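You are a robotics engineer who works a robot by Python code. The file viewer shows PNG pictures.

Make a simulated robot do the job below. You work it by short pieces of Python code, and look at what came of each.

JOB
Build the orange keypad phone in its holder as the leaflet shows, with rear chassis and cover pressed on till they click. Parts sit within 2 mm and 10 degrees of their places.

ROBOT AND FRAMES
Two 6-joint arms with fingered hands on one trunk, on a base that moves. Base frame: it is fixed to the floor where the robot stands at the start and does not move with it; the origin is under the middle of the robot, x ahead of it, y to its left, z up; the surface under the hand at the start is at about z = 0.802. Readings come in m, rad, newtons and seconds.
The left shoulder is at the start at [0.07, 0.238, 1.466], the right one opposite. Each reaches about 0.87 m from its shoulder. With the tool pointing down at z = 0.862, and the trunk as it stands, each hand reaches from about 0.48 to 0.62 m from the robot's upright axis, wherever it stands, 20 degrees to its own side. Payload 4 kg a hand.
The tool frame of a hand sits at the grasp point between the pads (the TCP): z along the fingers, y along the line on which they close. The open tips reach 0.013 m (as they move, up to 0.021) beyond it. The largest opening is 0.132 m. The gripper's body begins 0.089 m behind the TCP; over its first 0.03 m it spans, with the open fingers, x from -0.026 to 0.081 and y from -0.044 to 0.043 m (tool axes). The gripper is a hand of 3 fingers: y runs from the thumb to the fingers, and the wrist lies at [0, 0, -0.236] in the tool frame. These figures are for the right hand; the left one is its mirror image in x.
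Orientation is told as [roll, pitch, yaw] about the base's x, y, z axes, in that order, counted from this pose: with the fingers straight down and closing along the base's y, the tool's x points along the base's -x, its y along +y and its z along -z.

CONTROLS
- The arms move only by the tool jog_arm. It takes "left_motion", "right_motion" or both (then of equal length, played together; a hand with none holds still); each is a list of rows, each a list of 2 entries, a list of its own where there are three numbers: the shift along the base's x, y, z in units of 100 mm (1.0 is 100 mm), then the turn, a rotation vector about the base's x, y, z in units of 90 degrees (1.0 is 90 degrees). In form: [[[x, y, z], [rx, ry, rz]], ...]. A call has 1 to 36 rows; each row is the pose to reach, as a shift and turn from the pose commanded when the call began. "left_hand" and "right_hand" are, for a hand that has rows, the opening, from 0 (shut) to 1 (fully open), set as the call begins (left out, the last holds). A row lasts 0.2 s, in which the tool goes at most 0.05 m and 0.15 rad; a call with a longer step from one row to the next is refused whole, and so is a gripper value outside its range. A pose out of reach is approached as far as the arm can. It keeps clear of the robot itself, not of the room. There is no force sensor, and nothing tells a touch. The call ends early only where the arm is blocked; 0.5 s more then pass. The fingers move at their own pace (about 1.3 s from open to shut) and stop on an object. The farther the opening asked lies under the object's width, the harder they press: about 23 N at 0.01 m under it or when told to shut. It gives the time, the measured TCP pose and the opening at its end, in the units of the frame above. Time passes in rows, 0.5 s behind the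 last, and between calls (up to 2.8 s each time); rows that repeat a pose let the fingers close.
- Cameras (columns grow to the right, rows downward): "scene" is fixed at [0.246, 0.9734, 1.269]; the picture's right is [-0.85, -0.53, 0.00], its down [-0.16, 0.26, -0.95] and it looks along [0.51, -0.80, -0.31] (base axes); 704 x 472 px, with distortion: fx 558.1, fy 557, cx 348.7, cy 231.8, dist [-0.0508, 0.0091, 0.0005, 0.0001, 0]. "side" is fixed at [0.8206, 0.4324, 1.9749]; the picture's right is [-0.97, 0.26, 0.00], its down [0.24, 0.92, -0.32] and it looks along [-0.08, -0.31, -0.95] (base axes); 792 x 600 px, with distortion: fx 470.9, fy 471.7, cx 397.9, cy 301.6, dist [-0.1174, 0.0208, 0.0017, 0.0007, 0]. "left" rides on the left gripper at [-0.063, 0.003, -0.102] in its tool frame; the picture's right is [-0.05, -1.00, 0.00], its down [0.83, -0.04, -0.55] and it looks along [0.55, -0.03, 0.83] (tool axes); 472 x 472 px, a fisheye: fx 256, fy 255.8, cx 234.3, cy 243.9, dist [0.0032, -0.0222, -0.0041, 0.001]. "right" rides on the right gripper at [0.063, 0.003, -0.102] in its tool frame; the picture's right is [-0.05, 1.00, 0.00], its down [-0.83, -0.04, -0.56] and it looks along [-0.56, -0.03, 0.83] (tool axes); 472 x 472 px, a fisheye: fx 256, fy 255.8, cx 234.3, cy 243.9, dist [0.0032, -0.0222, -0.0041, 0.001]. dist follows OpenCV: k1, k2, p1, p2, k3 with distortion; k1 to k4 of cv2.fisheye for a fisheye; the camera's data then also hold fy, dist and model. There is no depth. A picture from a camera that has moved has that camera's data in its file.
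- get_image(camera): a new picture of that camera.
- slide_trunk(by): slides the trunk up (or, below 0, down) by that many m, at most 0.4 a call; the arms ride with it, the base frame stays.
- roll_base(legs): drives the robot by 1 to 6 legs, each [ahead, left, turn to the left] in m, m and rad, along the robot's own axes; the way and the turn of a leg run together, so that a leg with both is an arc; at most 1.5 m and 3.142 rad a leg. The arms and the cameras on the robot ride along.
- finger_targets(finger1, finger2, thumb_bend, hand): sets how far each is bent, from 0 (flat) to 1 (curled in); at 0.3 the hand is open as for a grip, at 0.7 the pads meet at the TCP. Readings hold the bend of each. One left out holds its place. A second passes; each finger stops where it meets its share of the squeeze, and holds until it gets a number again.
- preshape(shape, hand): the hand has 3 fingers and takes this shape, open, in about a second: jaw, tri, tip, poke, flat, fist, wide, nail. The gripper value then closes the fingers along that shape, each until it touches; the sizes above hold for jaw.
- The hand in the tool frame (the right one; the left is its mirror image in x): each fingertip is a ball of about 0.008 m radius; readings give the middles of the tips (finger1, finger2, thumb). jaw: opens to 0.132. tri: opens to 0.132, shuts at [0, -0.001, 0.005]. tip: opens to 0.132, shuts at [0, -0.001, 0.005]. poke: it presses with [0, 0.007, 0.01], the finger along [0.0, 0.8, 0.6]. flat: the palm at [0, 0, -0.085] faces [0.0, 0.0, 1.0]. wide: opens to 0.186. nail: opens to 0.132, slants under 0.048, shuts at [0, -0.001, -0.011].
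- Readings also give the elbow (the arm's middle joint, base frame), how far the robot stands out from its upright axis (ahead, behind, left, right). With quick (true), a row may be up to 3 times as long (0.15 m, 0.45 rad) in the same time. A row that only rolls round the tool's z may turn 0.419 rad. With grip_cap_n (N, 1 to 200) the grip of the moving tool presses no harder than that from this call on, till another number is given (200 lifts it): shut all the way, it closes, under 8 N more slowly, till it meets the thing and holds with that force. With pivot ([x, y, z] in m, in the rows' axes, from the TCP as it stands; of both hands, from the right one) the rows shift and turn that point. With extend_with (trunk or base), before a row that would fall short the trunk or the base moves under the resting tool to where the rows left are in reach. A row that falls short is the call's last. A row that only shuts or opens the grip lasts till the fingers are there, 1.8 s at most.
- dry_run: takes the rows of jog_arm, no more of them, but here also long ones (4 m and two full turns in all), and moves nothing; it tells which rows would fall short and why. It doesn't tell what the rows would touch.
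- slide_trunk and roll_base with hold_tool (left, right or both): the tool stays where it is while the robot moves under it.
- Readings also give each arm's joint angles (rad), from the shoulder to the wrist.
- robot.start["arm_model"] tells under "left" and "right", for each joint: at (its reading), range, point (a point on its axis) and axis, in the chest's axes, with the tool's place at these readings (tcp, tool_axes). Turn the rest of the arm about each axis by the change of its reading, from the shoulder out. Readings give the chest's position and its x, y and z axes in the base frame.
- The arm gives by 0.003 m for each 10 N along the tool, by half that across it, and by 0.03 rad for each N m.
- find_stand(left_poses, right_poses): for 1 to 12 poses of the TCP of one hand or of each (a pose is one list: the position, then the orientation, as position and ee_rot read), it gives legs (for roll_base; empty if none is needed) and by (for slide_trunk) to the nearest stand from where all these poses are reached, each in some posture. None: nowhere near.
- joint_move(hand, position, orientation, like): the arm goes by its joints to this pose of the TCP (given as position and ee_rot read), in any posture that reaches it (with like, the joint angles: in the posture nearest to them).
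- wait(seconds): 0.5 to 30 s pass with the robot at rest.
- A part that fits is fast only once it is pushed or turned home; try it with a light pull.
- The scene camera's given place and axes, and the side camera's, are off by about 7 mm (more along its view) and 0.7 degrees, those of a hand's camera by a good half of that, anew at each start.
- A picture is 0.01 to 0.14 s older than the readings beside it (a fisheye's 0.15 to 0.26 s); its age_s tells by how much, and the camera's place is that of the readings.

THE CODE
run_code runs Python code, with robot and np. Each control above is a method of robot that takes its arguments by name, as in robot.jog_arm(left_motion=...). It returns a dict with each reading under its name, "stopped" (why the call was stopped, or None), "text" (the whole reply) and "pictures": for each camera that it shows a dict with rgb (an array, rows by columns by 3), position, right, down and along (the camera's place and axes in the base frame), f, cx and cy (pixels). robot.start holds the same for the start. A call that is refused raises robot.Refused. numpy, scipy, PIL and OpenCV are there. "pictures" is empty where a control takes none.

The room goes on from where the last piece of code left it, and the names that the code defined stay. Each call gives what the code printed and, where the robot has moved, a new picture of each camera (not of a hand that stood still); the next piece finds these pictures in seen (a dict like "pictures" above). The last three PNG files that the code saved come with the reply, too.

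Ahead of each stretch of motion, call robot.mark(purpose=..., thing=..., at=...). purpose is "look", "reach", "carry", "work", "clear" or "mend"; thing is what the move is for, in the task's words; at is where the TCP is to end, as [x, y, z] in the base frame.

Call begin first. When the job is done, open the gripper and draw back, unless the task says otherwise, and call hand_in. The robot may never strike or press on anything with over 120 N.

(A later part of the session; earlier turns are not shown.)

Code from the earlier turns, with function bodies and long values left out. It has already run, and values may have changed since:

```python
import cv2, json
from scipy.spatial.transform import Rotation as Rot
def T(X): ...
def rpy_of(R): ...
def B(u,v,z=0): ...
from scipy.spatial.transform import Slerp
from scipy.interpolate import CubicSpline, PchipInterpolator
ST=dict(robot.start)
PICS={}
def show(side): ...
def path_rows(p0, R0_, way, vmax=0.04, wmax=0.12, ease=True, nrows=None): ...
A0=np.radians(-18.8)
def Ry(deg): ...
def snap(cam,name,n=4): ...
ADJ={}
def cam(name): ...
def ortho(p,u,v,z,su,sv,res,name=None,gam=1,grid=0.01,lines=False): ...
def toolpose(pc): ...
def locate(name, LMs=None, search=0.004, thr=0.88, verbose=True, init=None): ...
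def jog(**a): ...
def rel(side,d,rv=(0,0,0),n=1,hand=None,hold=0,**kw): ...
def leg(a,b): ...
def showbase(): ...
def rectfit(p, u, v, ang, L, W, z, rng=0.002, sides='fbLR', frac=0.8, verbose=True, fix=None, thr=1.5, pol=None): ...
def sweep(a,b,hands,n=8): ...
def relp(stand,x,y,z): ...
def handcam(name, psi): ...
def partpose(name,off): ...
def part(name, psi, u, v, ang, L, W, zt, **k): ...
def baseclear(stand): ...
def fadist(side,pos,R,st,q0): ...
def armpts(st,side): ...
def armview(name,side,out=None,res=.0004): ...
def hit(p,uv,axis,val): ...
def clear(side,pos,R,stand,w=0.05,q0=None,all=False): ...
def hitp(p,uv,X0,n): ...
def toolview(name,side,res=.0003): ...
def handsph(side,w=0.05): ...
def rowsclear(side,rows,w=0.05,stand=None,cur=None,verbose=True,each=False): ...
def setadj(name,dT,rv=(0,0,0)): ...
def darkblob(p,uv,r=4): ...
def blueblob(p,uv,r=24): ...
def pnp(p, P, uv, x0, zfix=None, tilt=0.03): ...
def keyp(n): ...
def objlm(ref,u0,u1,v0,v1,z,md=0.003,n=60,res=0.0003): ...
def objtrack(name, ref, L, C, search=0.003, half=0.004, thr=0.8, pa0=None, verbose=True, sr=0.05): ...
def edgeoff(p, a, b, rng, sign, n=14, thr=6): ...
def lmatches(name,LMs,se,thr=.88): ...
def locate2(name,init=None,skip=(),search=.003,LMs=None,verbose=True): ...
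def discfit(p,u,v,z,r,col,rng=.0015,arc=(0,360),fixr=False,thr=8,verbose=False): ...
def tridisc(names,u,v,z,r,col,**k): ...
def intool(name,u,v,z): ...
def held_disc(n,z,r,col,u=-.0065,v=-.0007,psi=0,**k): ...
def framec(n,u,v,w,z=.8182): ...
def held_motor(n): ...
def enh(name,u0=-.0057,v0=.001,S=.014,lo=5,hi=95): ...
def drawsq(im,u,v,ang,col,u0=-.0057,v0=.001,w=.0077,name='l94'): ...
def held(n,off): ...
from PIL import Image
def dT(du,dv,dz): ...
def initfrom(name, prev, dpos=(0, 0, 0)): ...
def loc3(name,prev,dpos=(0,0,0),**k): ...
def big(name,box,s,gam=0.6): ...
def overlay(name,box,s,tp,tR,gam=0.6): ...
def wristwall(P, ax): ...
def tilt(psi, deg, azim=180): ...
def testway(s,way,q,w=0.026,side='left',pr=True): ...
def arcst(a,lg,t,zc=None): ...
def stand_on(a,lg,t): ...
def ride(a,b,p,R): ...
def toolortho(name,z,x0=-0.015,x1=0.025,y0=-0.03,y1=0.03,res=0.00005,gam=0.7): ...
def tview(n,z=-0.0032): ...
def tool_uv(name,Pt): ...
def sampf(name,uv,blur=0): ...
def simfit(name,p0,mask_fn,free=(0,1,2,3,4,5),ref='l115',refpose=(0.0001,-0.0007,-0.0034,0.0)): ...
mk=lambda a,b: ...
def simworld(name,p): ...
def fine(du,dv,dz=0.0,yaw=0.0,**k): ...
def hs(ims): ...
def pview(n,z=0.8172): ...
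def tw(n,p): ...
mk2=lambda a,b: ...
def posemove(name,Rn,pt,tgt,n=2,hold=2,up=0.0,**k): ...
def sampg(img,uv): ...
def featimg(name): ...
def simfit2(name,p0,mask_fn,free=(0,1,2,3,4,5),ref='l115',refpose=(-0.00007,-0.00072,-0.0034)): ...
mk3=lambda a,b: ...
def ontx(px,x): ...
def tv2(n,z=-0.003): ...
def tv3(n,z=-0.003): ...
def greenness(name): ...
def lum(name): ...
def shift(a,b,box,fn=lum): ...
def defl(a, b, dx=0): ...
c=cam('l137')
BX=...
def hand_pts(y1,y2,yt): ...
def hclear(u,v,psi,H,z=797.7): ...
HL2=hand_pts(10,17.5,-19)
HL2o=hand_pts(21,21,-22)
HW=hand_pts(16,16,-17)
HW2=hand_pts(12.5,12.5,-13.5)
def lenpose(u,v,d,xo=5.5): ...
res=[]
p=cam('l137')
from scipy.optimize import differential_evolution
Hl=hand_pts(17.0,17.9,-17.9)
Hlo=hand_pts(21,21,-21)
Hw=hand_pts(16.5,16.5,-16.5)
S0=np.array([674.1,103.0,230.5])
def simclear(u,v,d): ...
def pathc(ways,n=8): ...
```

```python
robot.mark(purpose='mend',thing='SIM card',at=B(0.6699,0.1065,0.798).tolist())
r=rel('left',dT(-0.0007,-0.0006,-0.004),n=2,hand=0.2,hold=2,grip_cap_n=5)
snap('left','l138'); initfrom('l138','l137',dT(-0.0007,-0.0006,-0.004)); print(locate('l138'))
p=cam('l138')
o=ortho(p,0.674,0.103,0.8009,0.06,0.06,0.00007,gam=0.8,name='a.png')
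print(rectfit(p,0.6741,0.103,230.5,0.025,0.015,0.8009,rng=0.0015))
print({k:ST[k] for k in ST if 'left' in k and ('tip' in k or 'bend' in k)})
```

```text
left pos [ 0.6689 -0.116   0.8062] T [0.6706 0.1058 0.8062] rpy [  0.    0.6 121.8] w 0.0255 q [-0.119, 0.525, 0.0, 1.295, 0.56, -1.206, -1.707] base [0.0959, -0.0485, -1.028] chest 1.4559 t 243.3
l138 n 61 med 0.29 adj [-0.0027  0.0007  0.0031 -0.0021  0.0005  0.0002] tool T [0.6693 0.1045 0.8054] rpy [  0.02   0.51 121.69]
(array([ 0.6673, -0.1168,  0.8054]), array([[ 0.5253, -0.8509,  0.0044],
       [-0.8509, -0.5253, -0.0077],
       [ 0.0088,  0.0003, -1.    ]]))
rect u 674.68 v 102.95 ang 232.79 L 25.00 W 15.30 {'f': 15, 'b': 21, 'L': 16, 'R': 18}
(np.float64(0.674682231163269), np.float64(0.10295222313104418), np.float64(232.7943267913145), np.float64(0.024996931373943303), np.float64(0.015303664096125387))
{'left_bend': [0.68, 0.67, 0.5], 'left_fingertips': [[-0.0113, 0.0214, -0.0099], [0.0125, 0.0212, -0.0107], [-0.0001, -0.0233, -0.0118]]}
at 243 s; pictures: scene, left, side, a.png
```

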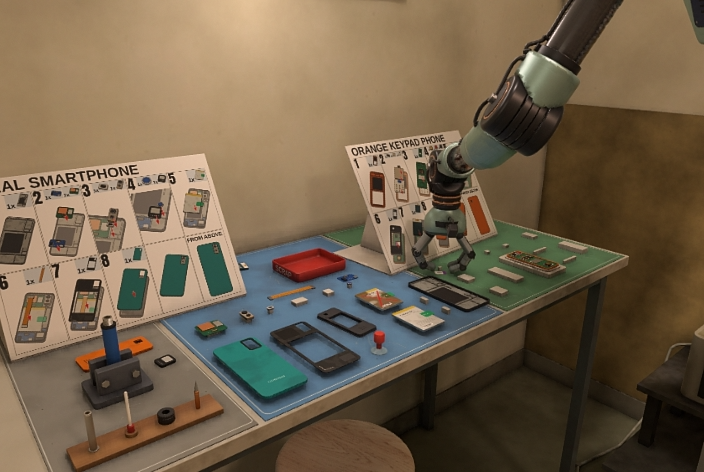

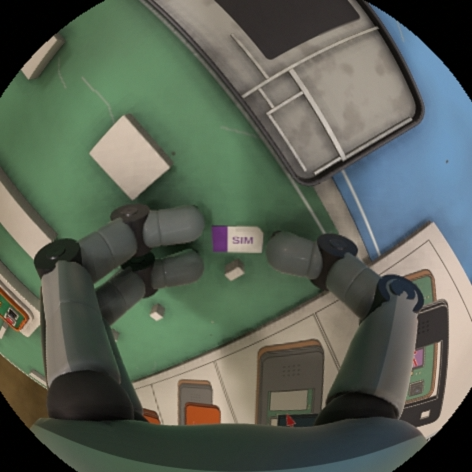

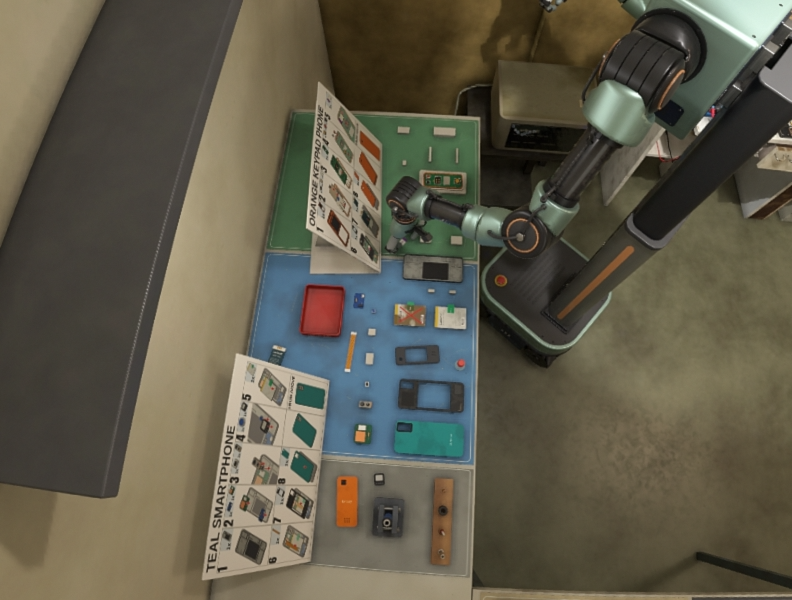

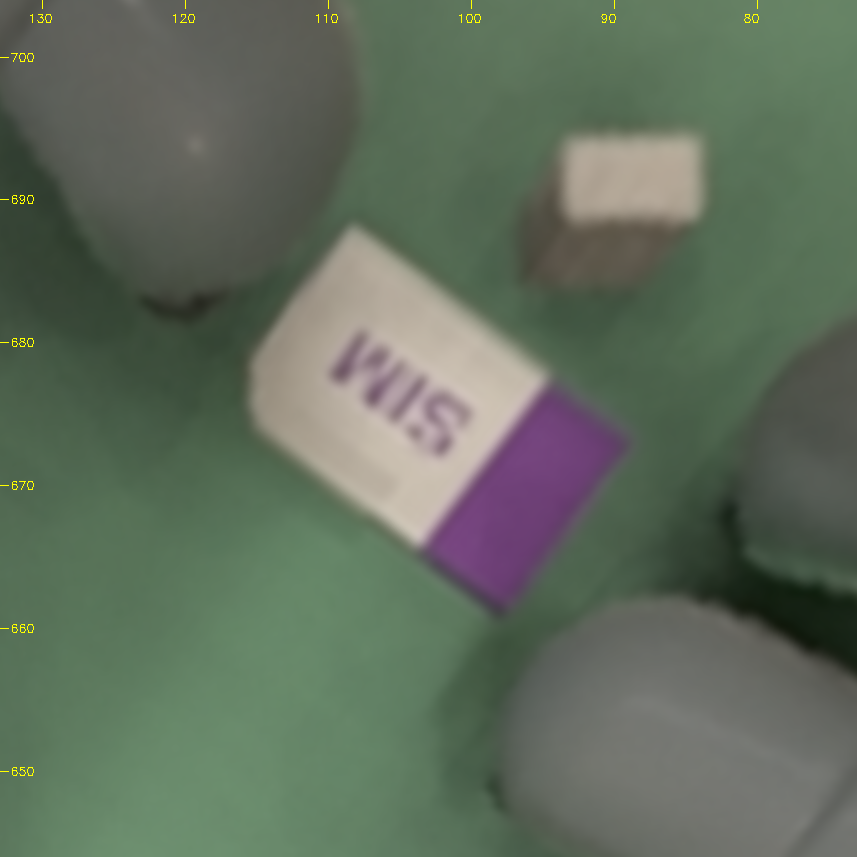

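```python
tp,tR=toolpose(cam('l138'))
Rn=Ry(142.8); rv=Rot.from_matrix(Rn@tR.T).as_rotvec(); print(np.degrees(rv))
d=B(0.6697,0.1055,0.7953)-tp; print(d)
rows=[[((np.array([d[0],d[1],0])+np.array([0,0,d[2]*f]))/0.1).tolist(),(rv/(np.pi/2)).tolist()] for f in (0.4,0.75,1,1)]
r=jog(left_motion=rows); show('left')
r=rel('left',[0,0,0],n=1,hand=0.115,hold=2,grip_cap_n=5)
snap('left','l139'); initfrom('l139','l138',d+np.array([0,0,0.0025])); print(locate('l139'))
p=cam('l139')
o=ortho(p,0.674,0.103,0.8009,0.06,0.06,0.00007,gam=0.8,name='a.png')
print(rectfit(p,0.6747,0.103,232.8,0.025,0.015,0.8009,rng=0.0015,sides='LR',frac=.4))
print({k:ST[k] for k in ST if 'left' in k and ('tip' in k or 'bend' in k)})
```

```text
[0.4353 0.259  2.3092]
[ 0.0007  0.0008 -0.0101]
left pos [ 0.6707 -0.1125  0.798 ] T [0.6712 0.1096 0.798 ] rpy [ -0.1   0.  123.8] w 0.0271 q [-0.094, 0.511, 0.0, 1.243, 0.552, -1.192, -1.698] base [0.0959, -0.0485, -1.028] chest 1.4559 t 244.6
left pos [ 0.6706 -0.1149  0.798 ] T [0.6719 0.1073 0.798 ] rpy [ -0.1   0.1 123.8] w 0.0205 q [-0.094, 0.51, 0.0, 1.241, 0.55, -1.19, -1.698] base [0.0959, -0.0485, -1.028] chest 1.4559 t 245.7
l139 n 62 med 0.33 adj [-0.0018  0.0009  0.0046 -0.0003 -0.0015 -0.0003] tool T [0.67   0.1054 0.7967] rpy [  0.02   0.09 123.63]
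(array([ 0.6683, -0.1161,  0.7967]), array([[ 0.5538, -0.8327,  0.0006],
       [-0.8327, -0.5538, -0.0014],
       [ 0.0015,  0.0003, -1.    ]]))
rect u 676.58 v 105.89 ang 232.69 L 25.00 W 15.59 {'L': 9, 'R': 11}
(np.float64(0.6765794117275234), np.float64(0.10588544053120356), np.float64(232.69129964200047), np.float64(0.025), np.float64(0.015590108857217863))
{'left_bend': [0.71, 0.7, 0.53], 'left_fingertips': [[-0.0124, 0.0153, -0.0126], [0.0117, 0.018, -0.0127], [0.0002, -0.018, -0.0134]]}
at 246 s; pictures: scene, left, side, a.png
```

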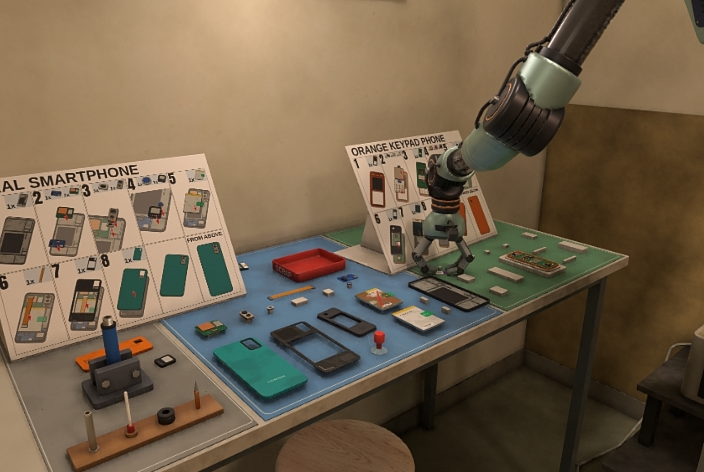

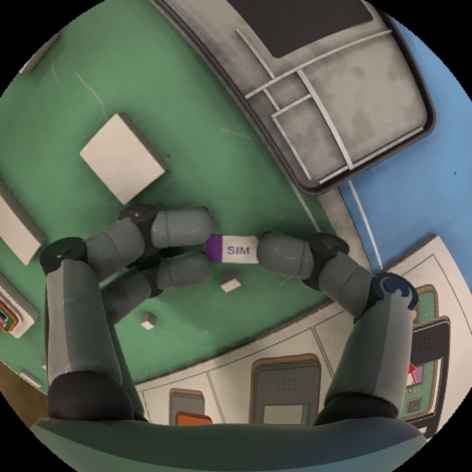

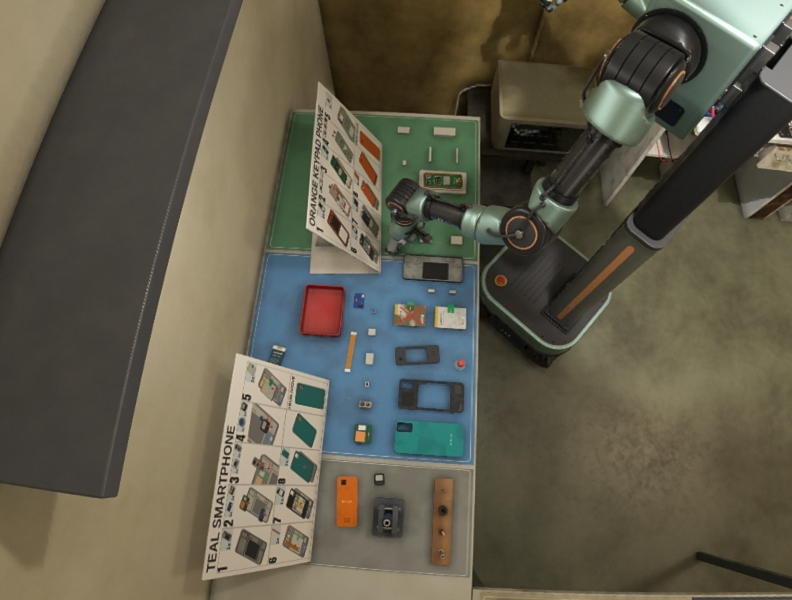

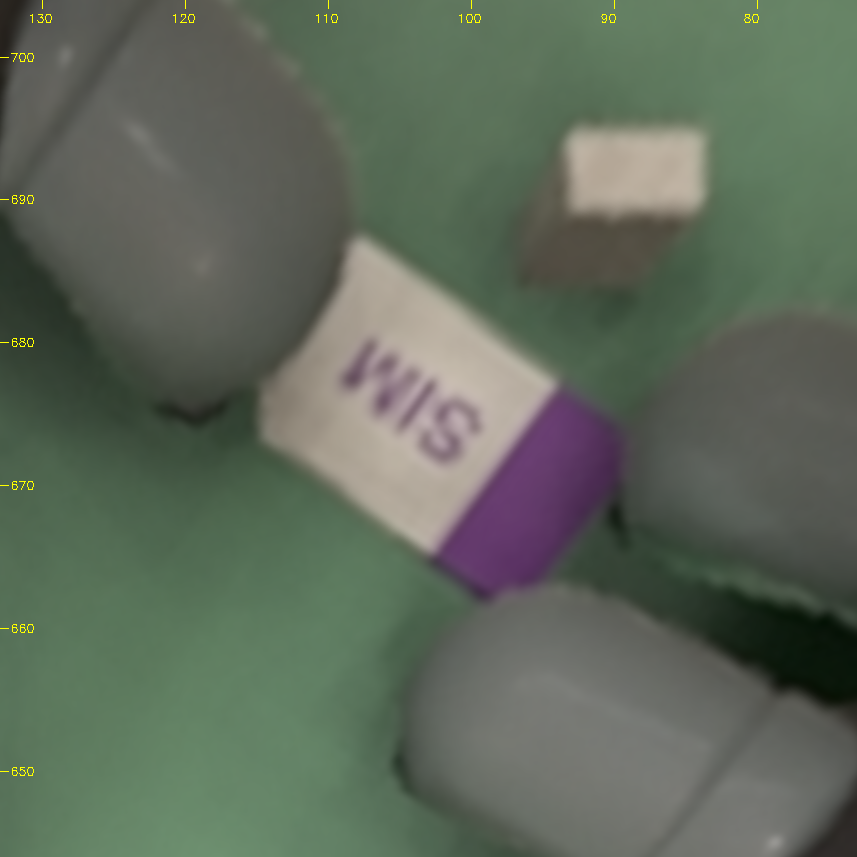

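```python
S0=np.array([674.2,102.3,232.5]); Hl=hand_pts(15.3,18,-18)
def cost(x):
    w=[x[:3],x[3:6],np.r_[x[6:8],180]]
    pc=pathc(w,5)
    c=min(pc[2:].min(),hclear(*lenpose(*w[2]),Hlo)+1,hclear(x[6],x[7],180,Hw)-2)
    return -min(c,5)+0.004*(np.hypot(*(x[:2]-S0[:2]))+np.hypot(*(x[3:5]-x[:2]))+np.hypot(*(x[6:8]-x[3:5])))+0.004*(abs(x[2]-S0[2])+abs(x[5]-x[2])+abs(180-x[5]))
r=differential_evolution(cost,[(650,672),(70,100),(220,260),(640,665),(45,75),(200,260),(640,662),(42,60)],maxiter=50,popsize=10,seed=2,tol=1e-4,polish=False)
x=r.x; w=[x[:3],x[3:6],np.r_[x[6:8],180]]
print(x.round(1),'path',pathc(w).round(1),'open',round(hclear(*lenpose(*w[2]),Hlo),1),'pinch',round(hclear(x[6],x[7],180,Hw),1))
```

```text
[657.2  70.4 240.  650.2  51.3 234.4 650.1  49.2] path [4.2 3.6 3.1 4.6 5.2 5.2 5.3 6.4 5.5 5.1 5.4 6.1 6.7 7.1 7.3 7.5 7.4 6.9 6.4 6.5 5.7 6.6 5.5 6.5 5.3] open 5.3 pinch 12.8
at 246 s; pictures: none, as the robot has not moved
```

```python
P=np.vstack([S0]+w); s=np.array([0,4,6.5,13.5]); f=PchipInterpolator(s,P)
ts=np.array([0.6,1.5,2.6,3.7,4.8,5.9,7,8,9,10,11,12,12.9,13.5,13.5])
h0=np.array(lenpose(*S0)); rows=[]
for t in ts:
    u,v,d=f(t); h=np.array(lenpose(u,v,d)); dd=h-h0
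    rows.append([(dT(dd[0]/1000,dd[1]/1000,0)/0.1).tolist(),[0,0,dd[2]/90]])
    print(np.round([u,v,d],1),round(min(hclear(*h,Hl),simclear(u,v,d)),1),end=' | ')
print(np.abs(np.diff([q[1][2] for q in rows])).max()*np.pi/2)
print(robot.dry_run(left_motion=rows)['text'][:300])
```

```text
[671.2  97.4 234.9] 3.7 | [667.   90.1 237.4] 4.1 | [662.4  81.4 239.3] 5.1 | [658.3  72.7 239.9] 6.2 | [654.3  63.  239.2] 5.5 | [650.8  53.4 236.3] 7.2 | [650.1  51.  232.6] 7.0 | [650.1  50.4 228. ] 6.3 | [650.1  50.  222. ] 6.5 | [650.1  49.7 214.8] 5.8 | [650.1  49.4 206.3] 6.5 | [650.1  49.3 196.6] 5.4 | [650.1  49.2 186.9] 7.4 | [650.1  49.2 180. ] 5.3 | [650.1  49.2 180. ] 5.3 | 0.1689069048145361
every row is in reach
left fingertips at the last pose, as now bent (base frame): [[0.624, -0.138, 0.809], [0.614, -0.16, 0.809], [0.652, -0.16, 0.81]]
at 246 s; pictures: scene, side
```

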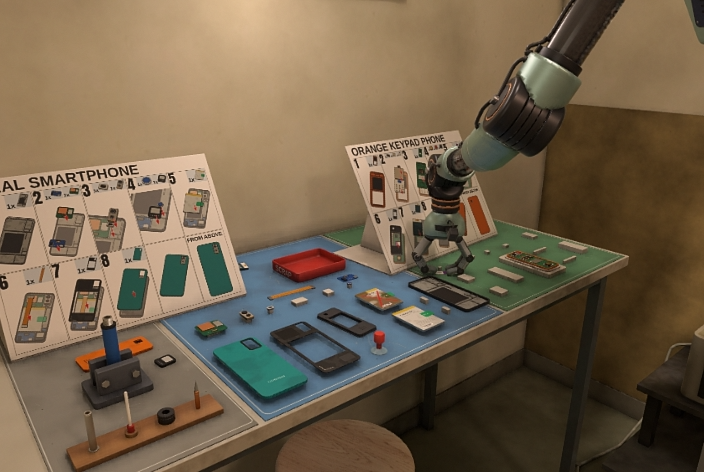

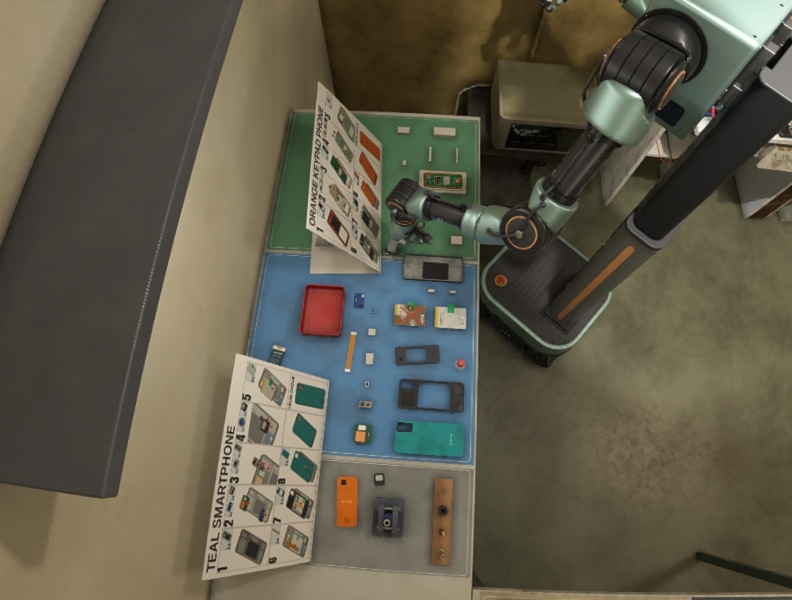

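```python
tt=np.linspace(0,13.5,400); Q=f(tt); ds=np.maximum(np.linalg.norm(np.diff(Q[:,:2],axis=0),axis=1)/11,np.abs(np.radians(np.diff(Q[:,2])))/0.14); cs=np.r_[0,np.cumsum(ds)]
n=int(np.ceil(cs[-1]+1)); wgt=np.ones(n); wgt[0]=.5; wgt[-1]=.5
ts=np.interp(np.cumsum(wgt)/wgt.sum()*cs[-1],cs,tt); rows=[]
for t in list(ts)+[ts[-1]]:
    u,v,d=f(t); h=np.array(lenpose(u,v,d)); dd=h-h0
    rows.append([(dT(dd[0]/1000,dd[1]/1000,0)/0.1).tolist(),[0,0,dd[2]/90]])
print(len(rows),np.abs(np.diff([q[1][2] for q in rows])).max()*np.pi/2)
robot.mark(purpose='mend',thing='SIM card',at=B(0.650,0.0547,0.798).tolist())
r=jog(left_motion=rows); show('left'); print(r['stopped'])
snap('left','l140'); initfrom('l140','l139',np.array(rows[-1][0])*0.1); print(locate('l140',search=0.005))
p=cam('l140')
o=ortho(p,0.650,0.049,0.8009,0.06,0.06,0.00007,gam=0.8,name='a.png')
print({k:ST[k] for k in ST if 'left' in k and ('tip' in k or 'bend' in k)})
```

```text
14 0.13976304192873015
left pos [ 0.6341 -0.1571  0.7985] T [0.6509 0.0556 0.7985] rpy [-0.6  0.1 71.6] w 0.0197 q [-0.073, 0.398, 0.0, 1.306, 0.414, -1.243, -2.543] base [0.0959, -0.0485, -1.028] chest 1.456 t 248.7
None
few landmarks 0
None
{'left_bend': [0.71, 0.7, 0.53], 'left_fingertips': [[-0.0116, 0.0151, -0.0124], [0.012, 0.0168, -0.0117], [-0.0001, -0.019, -0.013]]}
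at 249 s; pictures: scene, left, side, a.png
```

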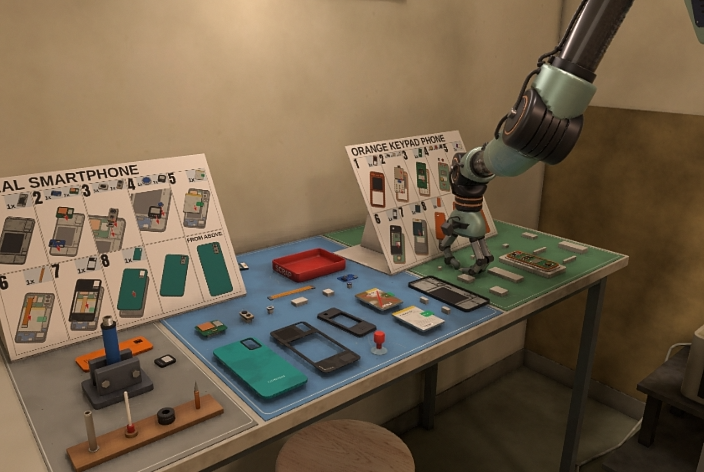

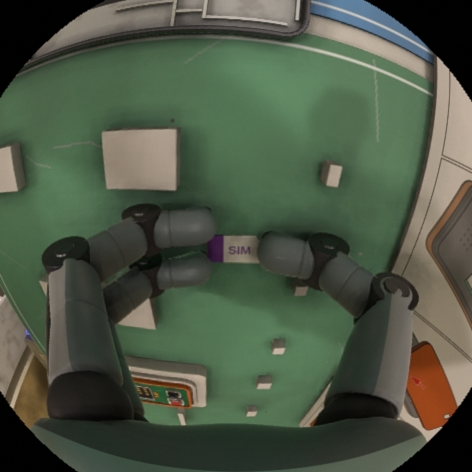

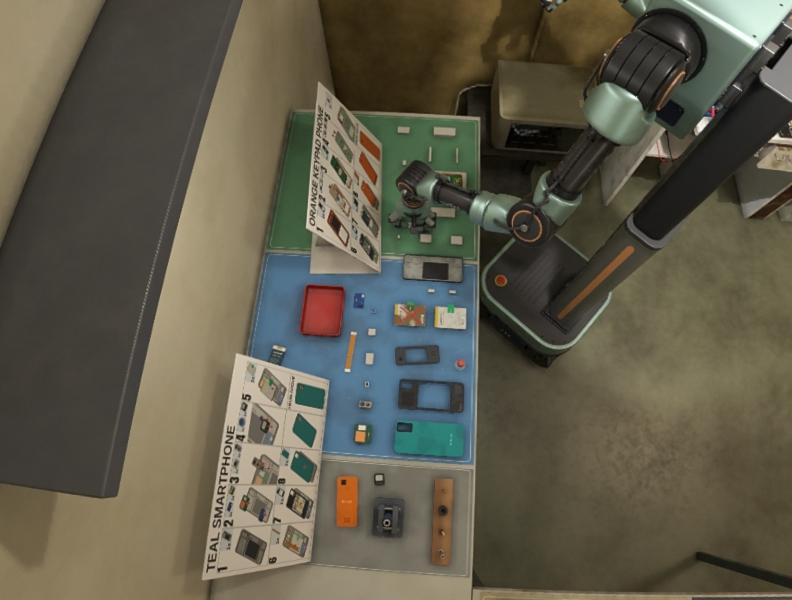

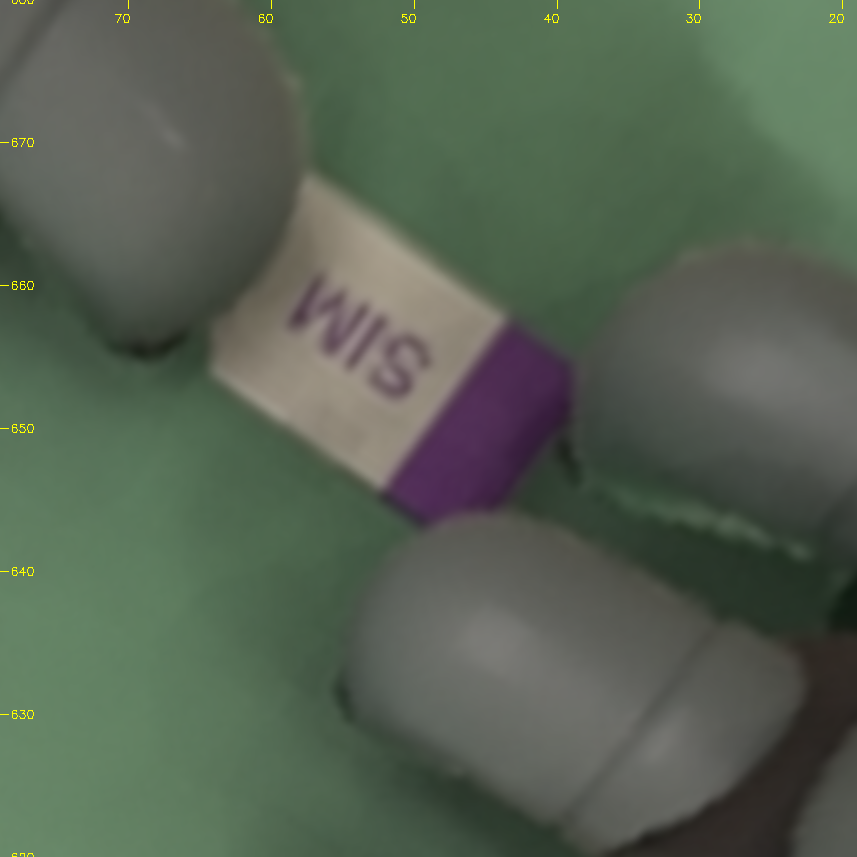

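```python
ADJ.pop('l140',None); print(locate('l140',search=0.006))
p=cam('l140')
o=ortho(p,0.650,0.049,0.8009,0.06,0.06,0.00007,gam=0.8,name='a.png')
print(rectfit(p,0.650,0.049,180,0.025,0.015,0.8009,rng=0.0015,sides='LR',frac=.4))
```

```text
l140 n 29 med 0.2 adj [-0.0022  0.0015  0.0033 -0.0039 -0.0151  0.0199] tool T [0.6507 0.0551 0.7972] rpy [-0.67 -0.06 72.87]
(array([ 0.6337, -0.1575,  0.7972]), array([[-0.2945, -0.9556,  0.0114],
       [-0.9557,  0.2945, -0.0025],
       [-0.001 , -0.0117, -0.9999]]))
rect u 630.61 v 54.68 ang 195.35 L 25.00 W 14.75 {'L': 6, 'R': 11}
(np.float64(0.6306115225504219), np.float64(0.054681353173411974), np.float64(195.35393898099534), np.float64(0.025), np.float64(0.014746951477576391))
at 249 s; pictures: a.png
```

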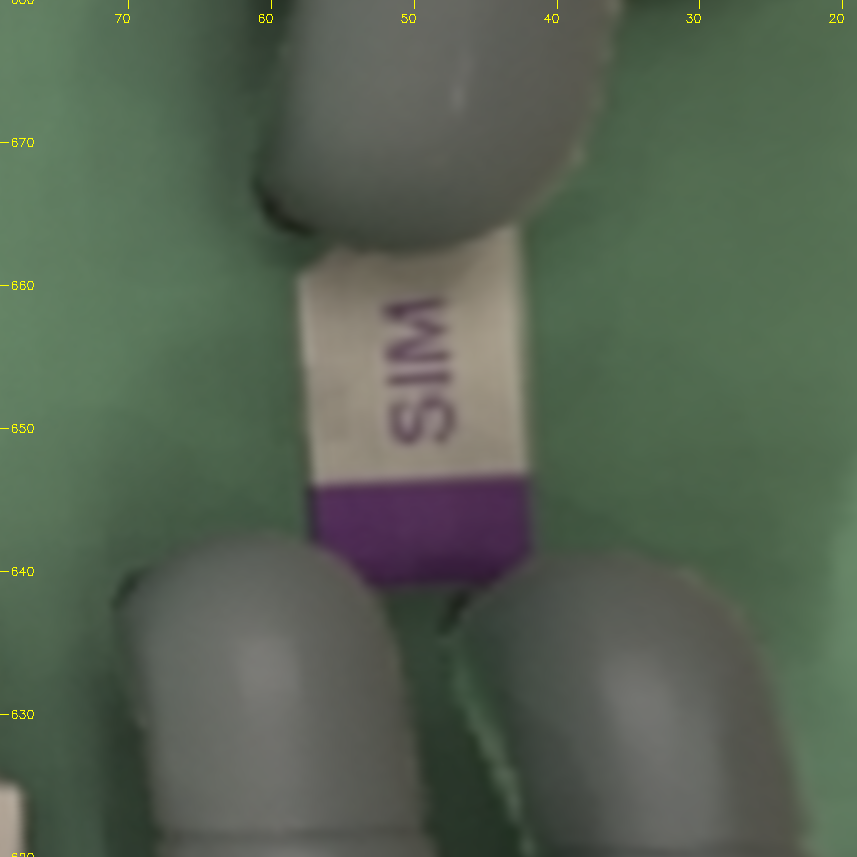

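```python
tp,tR=toolpose(cam('l140')); print(T(tp),np.degrees(rpy_of(tR))-np.degrees([0,0,A0]))
dd=dT(0.6515-0.6507,0.0500-0.0551,0); ang=np.radians(183-91.0)
rows=[[[0,0,0],[0,0,0]],[[0,0,0.03],[0,0,0]],[[0,0,0.07],[0,0,0]]]
n=12; wgt=np.ones(n); wgt[0]=.6; wgt[-1]=.6
for fr in np.cumsum(wgt)/wgt.sum(): rows.append([((dd*fr+[0,0,0.008])/0.1).tolist(),[0,0,ang*fr/(np.pi/2)]])
rows.append(rows[-1])
robot.mark(purpose='reach',thing='SIM card',at=B(0.6515,0.050,0.798).tolist())
r=jog(left_motion=rows,left_hand=0.165); show('left'); print(r['stopped'])
snap('left','l141'); print(locate('l141',search=0.006))
p=cam('l141')
o=ortho(p,0.651,0.050,0.8009,0.06,0.06,0.00007,gam=0.8,name='a.png')
print(rectfit(p,0.6515,0.050,183,0.025,0.015,0.8009,rng=0.002))
print({k:ST[k] for k in ST if 'left' in k and ('tip' in k or 'bend' in k)})
```

```text
[0.6507 0.0551 0.7972] [-0.6689 -0.0554 91.6745]
left pos [ 0.6341 -0.1602  0.8047] T [0.6519 0.0527 0.8047] rpy [ -0.3  -0.1 163.6] w 0.0213 q [-0.066, 0.398, 0.0, 1.323, 0.414, -1.281, -0.929] base [0.0959, -0.0485, -1.028] chest 1.4569 t 252.1
None
l141 n 38 med 0.35 adj [-0.0028  0.0007  0.002  -0.002   0.017  -0.0273] tool T [0.6512 0.0501 0.8036] rpy [ -0.27  -0.32 161.78]
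(array([ 0.6326, -0.1624,  0.8036]), array([[ 0.9498, -0.3128, -0.0038],
       [-0.3127, -0.9498,  0.0062],
       [-0.0056, -0.0047, -1.    ]]))
rect u 651.20 v 49.77 ang 181.22 L 25.01 W 15.04 {'f': 23, 'b': 21, 'L': 25, 'R': 21}
(np.float64(0.6512006263261617), np.float64(0.049770135784147025), np.float64(181.2155004614577), np.float64(0.025013188087113104), np.float64(0.015036077105934274))
{'left_bend': [0.7, 0.69, 0.53], 'left_fingertips': [[-0.0118, 0.018, -0.0103], [0.0119, 0.0198, -0.0104], [-0.0005, -0.0202, -0.012]]}
at 252 s; pictures: scene, left, side, a.png
```

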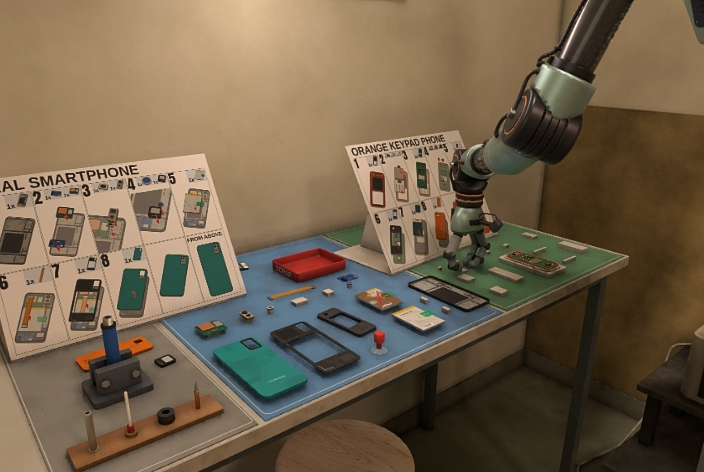

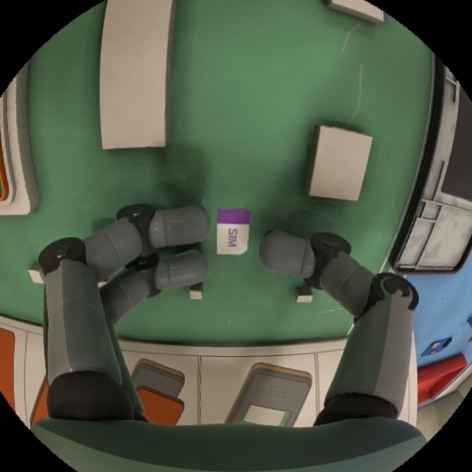

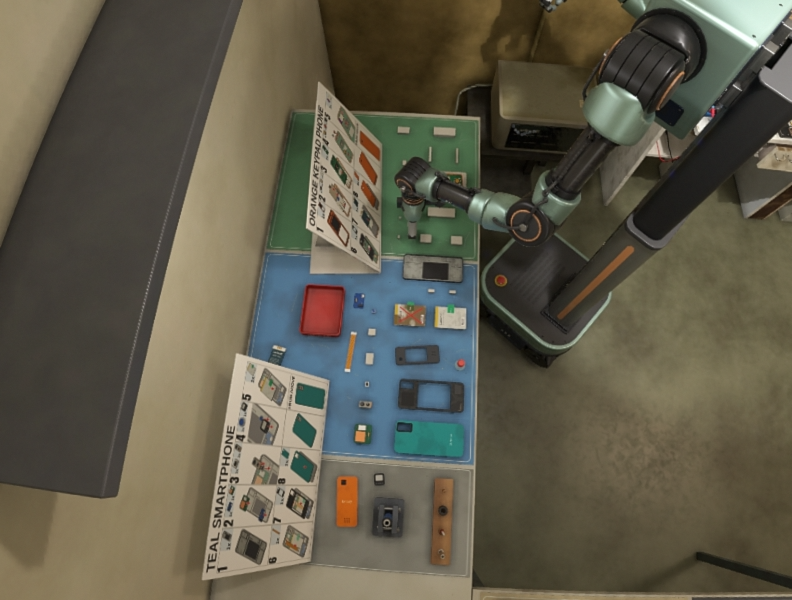

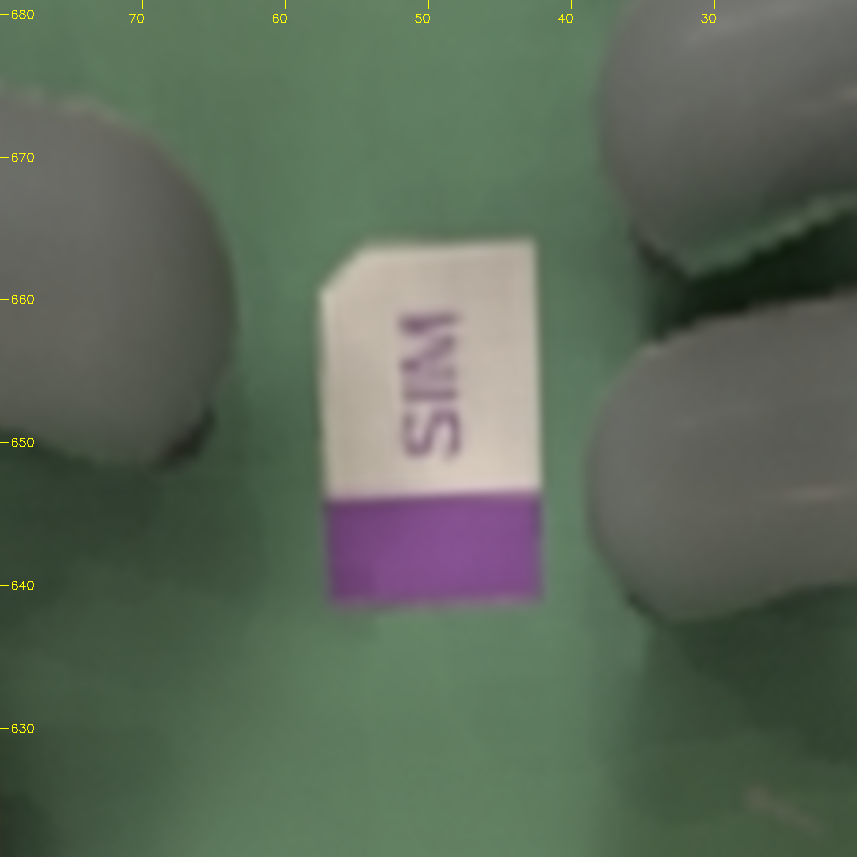

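```python
tp,tR=toolpose(cam('l141'))
Rn=Ry(181.0); rv=Rot.from_matrix(Rn@tR.T).as_rotvec(); print(np.degrees(rv))
d=B(0.6512,0.0496,0.7950)-tp; print(d)
rows=[[((np.array([d[0],d[1],0])+np.array([0,0,d[2]*f]))/0.1).tolist(),(rv/(np.pi/2)).tolist()] for f in (0.4,0.75,1,1)]
r=jog(left_motion=rows); show('left')
r=rel('left',[0,0,0],n=1,hand=0.045,hold=2,grip_cap_n=5)
snap('left','l142'); initfrom('l142','l141',d+np.array([0,0,0.0017])); print(locate('l142'))
p=cam('l142')
o=ortho(p,0.651,0.050,0.8009,0.06,0.06,0.00007,gam=0.8,name='a.png')
print({k:ST[k] for k in ST if 'left' in k and ('tip' in k or 'bend' in k)})
```

```text
[-0.3548 -0.2194  0.4255]
[-0.0002 -0.0005 -0.0086]
left pos [ 0.6339 -0.1616  0.7976] T [0.6522 0.0513 0.7976] rpy [ -0.1   0.3 164.2] w 0.0221 q [-0.059, 0.387, 0.0, 1.297, 0.407, -1.255, -0.929] base [0.0959, -0.0485, -1.028] chest 1.4566 t 253.3
left pos [ 0.6333 -0.1616  0.7984] T [0.6516 0.0511 0.7984] rpy [  0.1   0.3 164.1] w 0.0101 q [-0.058, 0.387, 0.0, 1.295, 0.408, -1.253, -0.929] base [0.0959, -0.0485, -1.028] chest 1.4565 t 254.4
l142 n 36 med 0.27 adj [-0.0025 -0.0011  0.0022 -0.0045 -0.0015  0.0009] tool T [0.6517 0.0489 0.7975] rpy [  0.1    0.11 164.09]
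(array([ 0.6327, -0.1637,  0.7975]), array([[ 0.9617, -0.2741,  0.0014],
       [-0.2741, -0.9617, -0.0023],
       [ 0.002 ,  0.0018, -1.    ]]))
{'left_bend': [0.73, 0.73, 0.56], 'left_fingertips': [[-0.0117, 0.0116, -0.0106], [0.0129, 0.0125, -0.0116], [0.0002, -0.015, -0.0115]]}
at 254 s; pictures: scene, left, side, a.png
```

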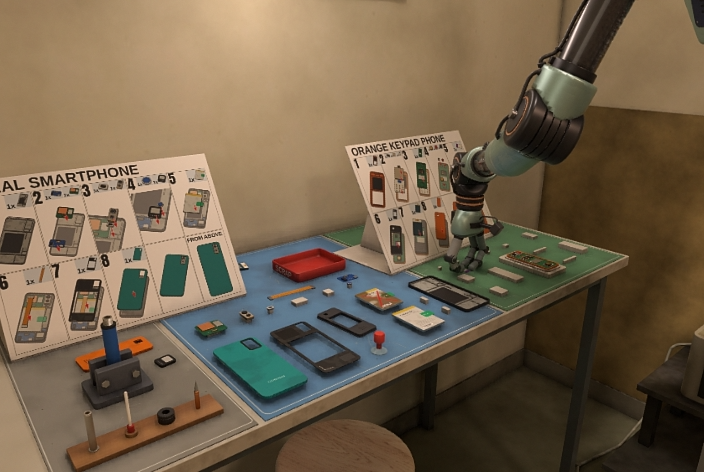

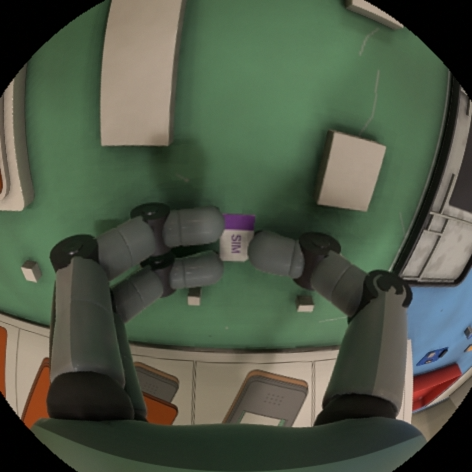

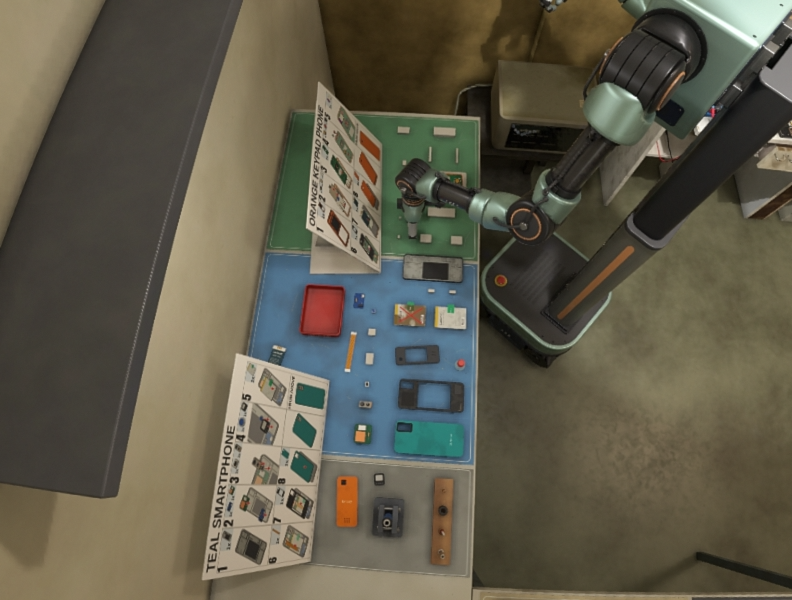

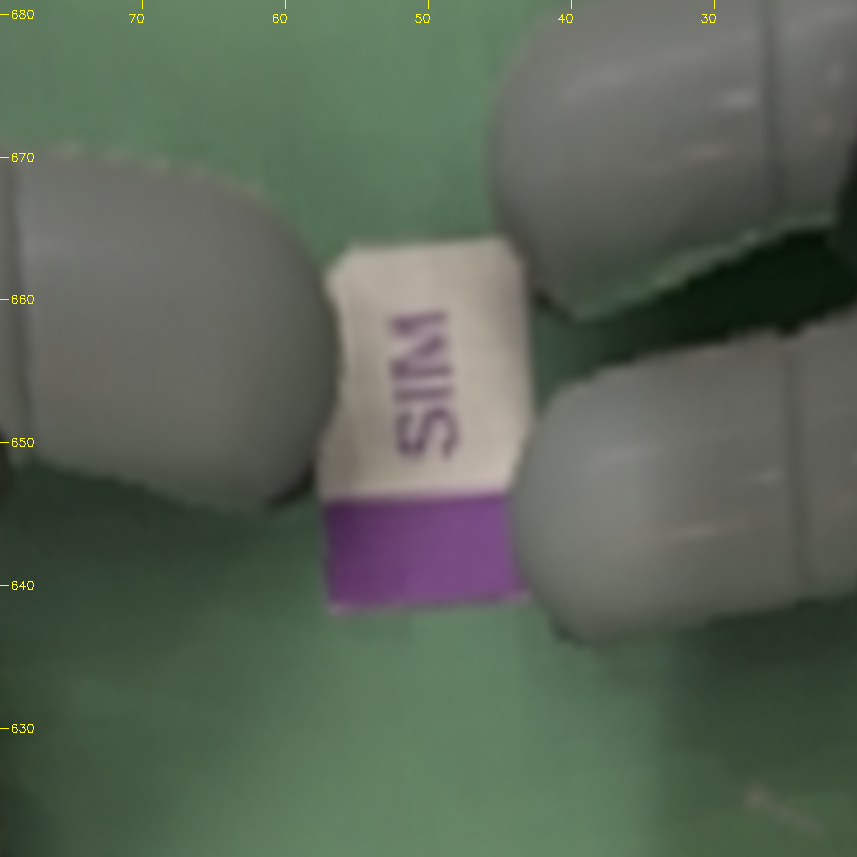

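```python
pA=simfit2('l142',[0,-0.0012,-0.0034,0,0,0],mk3,free=(0,1,5)); simworld('l142',pA)
robot.mark(purpose='carry',thing='SIM card',at=B(0.586,-0.093,0.8155).tolist())
r=rel('left',[0,0,0.0065],n=2,hold=0)
snap('left','l143',n=3)
pB=simfit2('l143',pA,mk3,free=(1,2,5))
a=np.hstack([cv2.resize(PICS[n]['rgb'][195:295,185:290],None,fx=5,fy=5,interpolation=cv2.INTER_LANCZOS4) for n in('l142','l143')]); Image.fromarray(a).save('a.png')
print({k:ST[k] for k in ST if 'left' in k and ('tip' in k or 'bend' in k)})
```

```text
l142 SIM in tool [-0.28 -1.23 -3.4 ] rot [ 0.    0.   -0.76] rms 0.058
SIM at [651.35  50.14 800.89] dir -176.35
left pos [ 0.633  -0.1604  0.8027] T [0.6509 0.0522 0.8027] rpy [ -0.1   0.2 164.1] w 0.0086 q [-0.068, 0.394, 0.0, 1.319, 0.412, -1.267, -0.922] base [0.0959, -0.0485, -1.028] chest 1.4561 t 255.2
l143 SIM in tool [-0.28 -1.71 -2.93] rot [ 0.    0.   -1.31] rms 0.064
{'left_bend': [0.73, 0.73, 0.57], 'left_fingertips': [[-0.0117, 0.0116, -0.0106], [0.0119, 0.0107, -0.0109], [0.0002, -0.015, -0.0115]]}
at 255 s; pictures: scene, left, side, a.png
```

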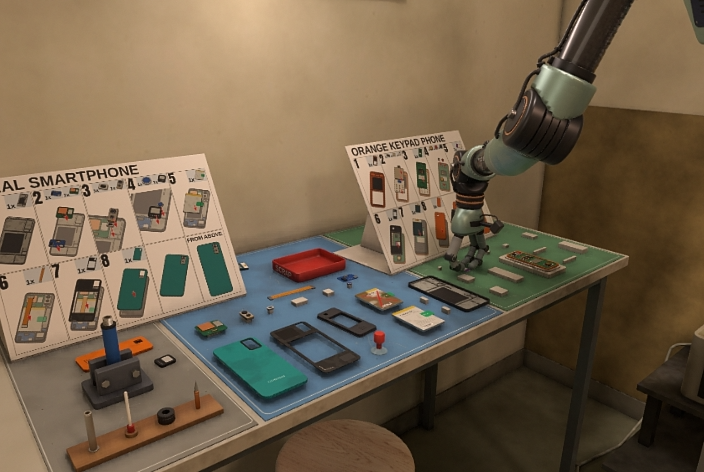

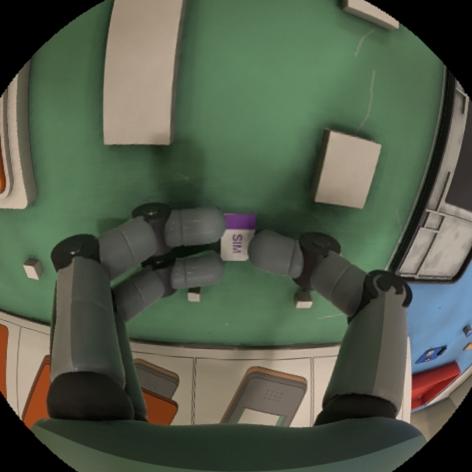

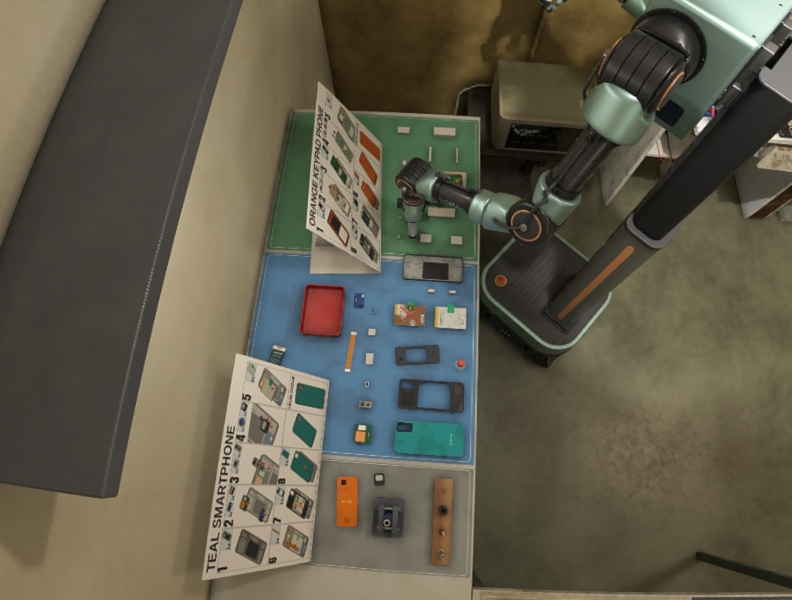

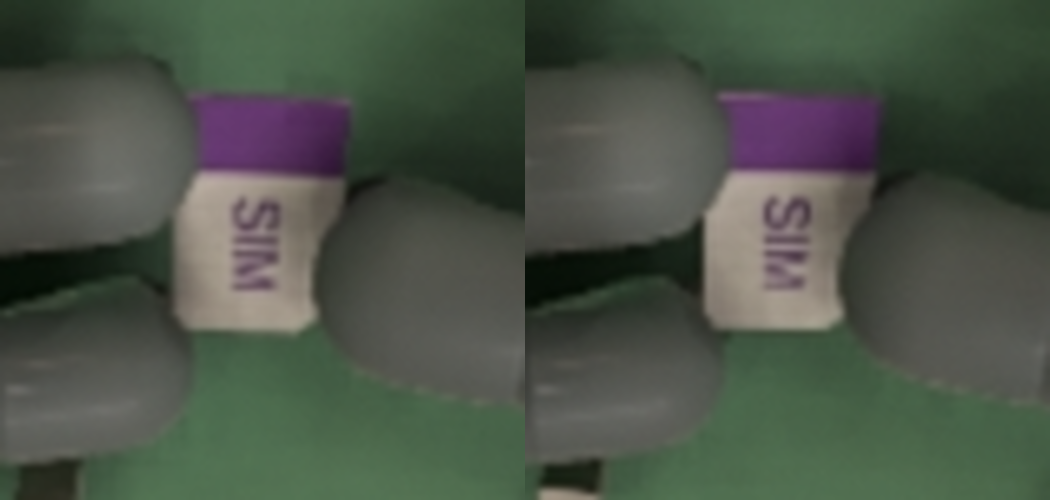

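```python
initfrom('l143','l142',[0,0.001,0.0043]); tp,tR=locate('l143')
Rf=Ry(88.3); ptool=pB[:3]
pf=B(0.58595,-0.093,0.8205)-Rf@ptool; print(T(pf))
Rc=Ry(88.3-1.3)
def Rmid(fr): return Slerp([0,1],Rot.from_matrix(np.array([tR,Rc])))(fr).as_matrix()
way=[(B(0.645,0.036,0.8105),Rmid(0.14)),(B(0.618,-0.020,0.8195),Rmid(0.48)),(B(0.592,-0.070,0.8215),Rmid(0.80)),(pf+[0,0,0.002],Rmid(0.95)),(pf,Rc)]
rows=path_rows(tp,tR,way,vmax=0.04,wmax=0.145); rows+=[rows[-1]]
print(len(rows)); 
for q in rows: print((T(tp+np.array(q[0])*.1)*1000).round(1),round(q[1][2]*90,1))
print(robot.dry_run(left_motion=rows)['text'][:200])
```

```text
l143 n 39 med 0.34 adj [-0.0042  0.0005  0.0049 -0.0047 -0.0018 -0.0008] tool T [0.6514 0.0493 0.8005] rpy [  0.03  -0.02 164.08]
[ 0.5842 -0.0932  0.8176]
15
[649.7  45.8 804.2] -4.2
[645.9  37.9 809.7] -11.8
[641.   27.7 812.9] -19.4
[634.9  14.8 815.5] -27.0
[628.1   0.7 817.6] -34.6
[621.3 -13.4 819. ] -42.2
[614.7 -26.4 819.9] -49.8
[607.9 -38.9 820.6] -57.5
[601.  -51.2 821.1] -65.1
[594.8 -63.5 821.5] -72.7
[589.5 -76.9 821.3] -80.3
[584.8 -91.2 820.2] -87.9
[584.2 -93.2 818.8] -93.2
[584.2 -93.2 817.6] -95.9
[584.2 -93.2 817.6] -95.9
every row is in reach
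left fingertips at the last pose, as now bent (base frame): [[0.518, -0.258, 0.831], [0.51, -0.281, 0.831], [0.538, -0.279, 0.832]]
at 255 s; pictures: scene, side
```

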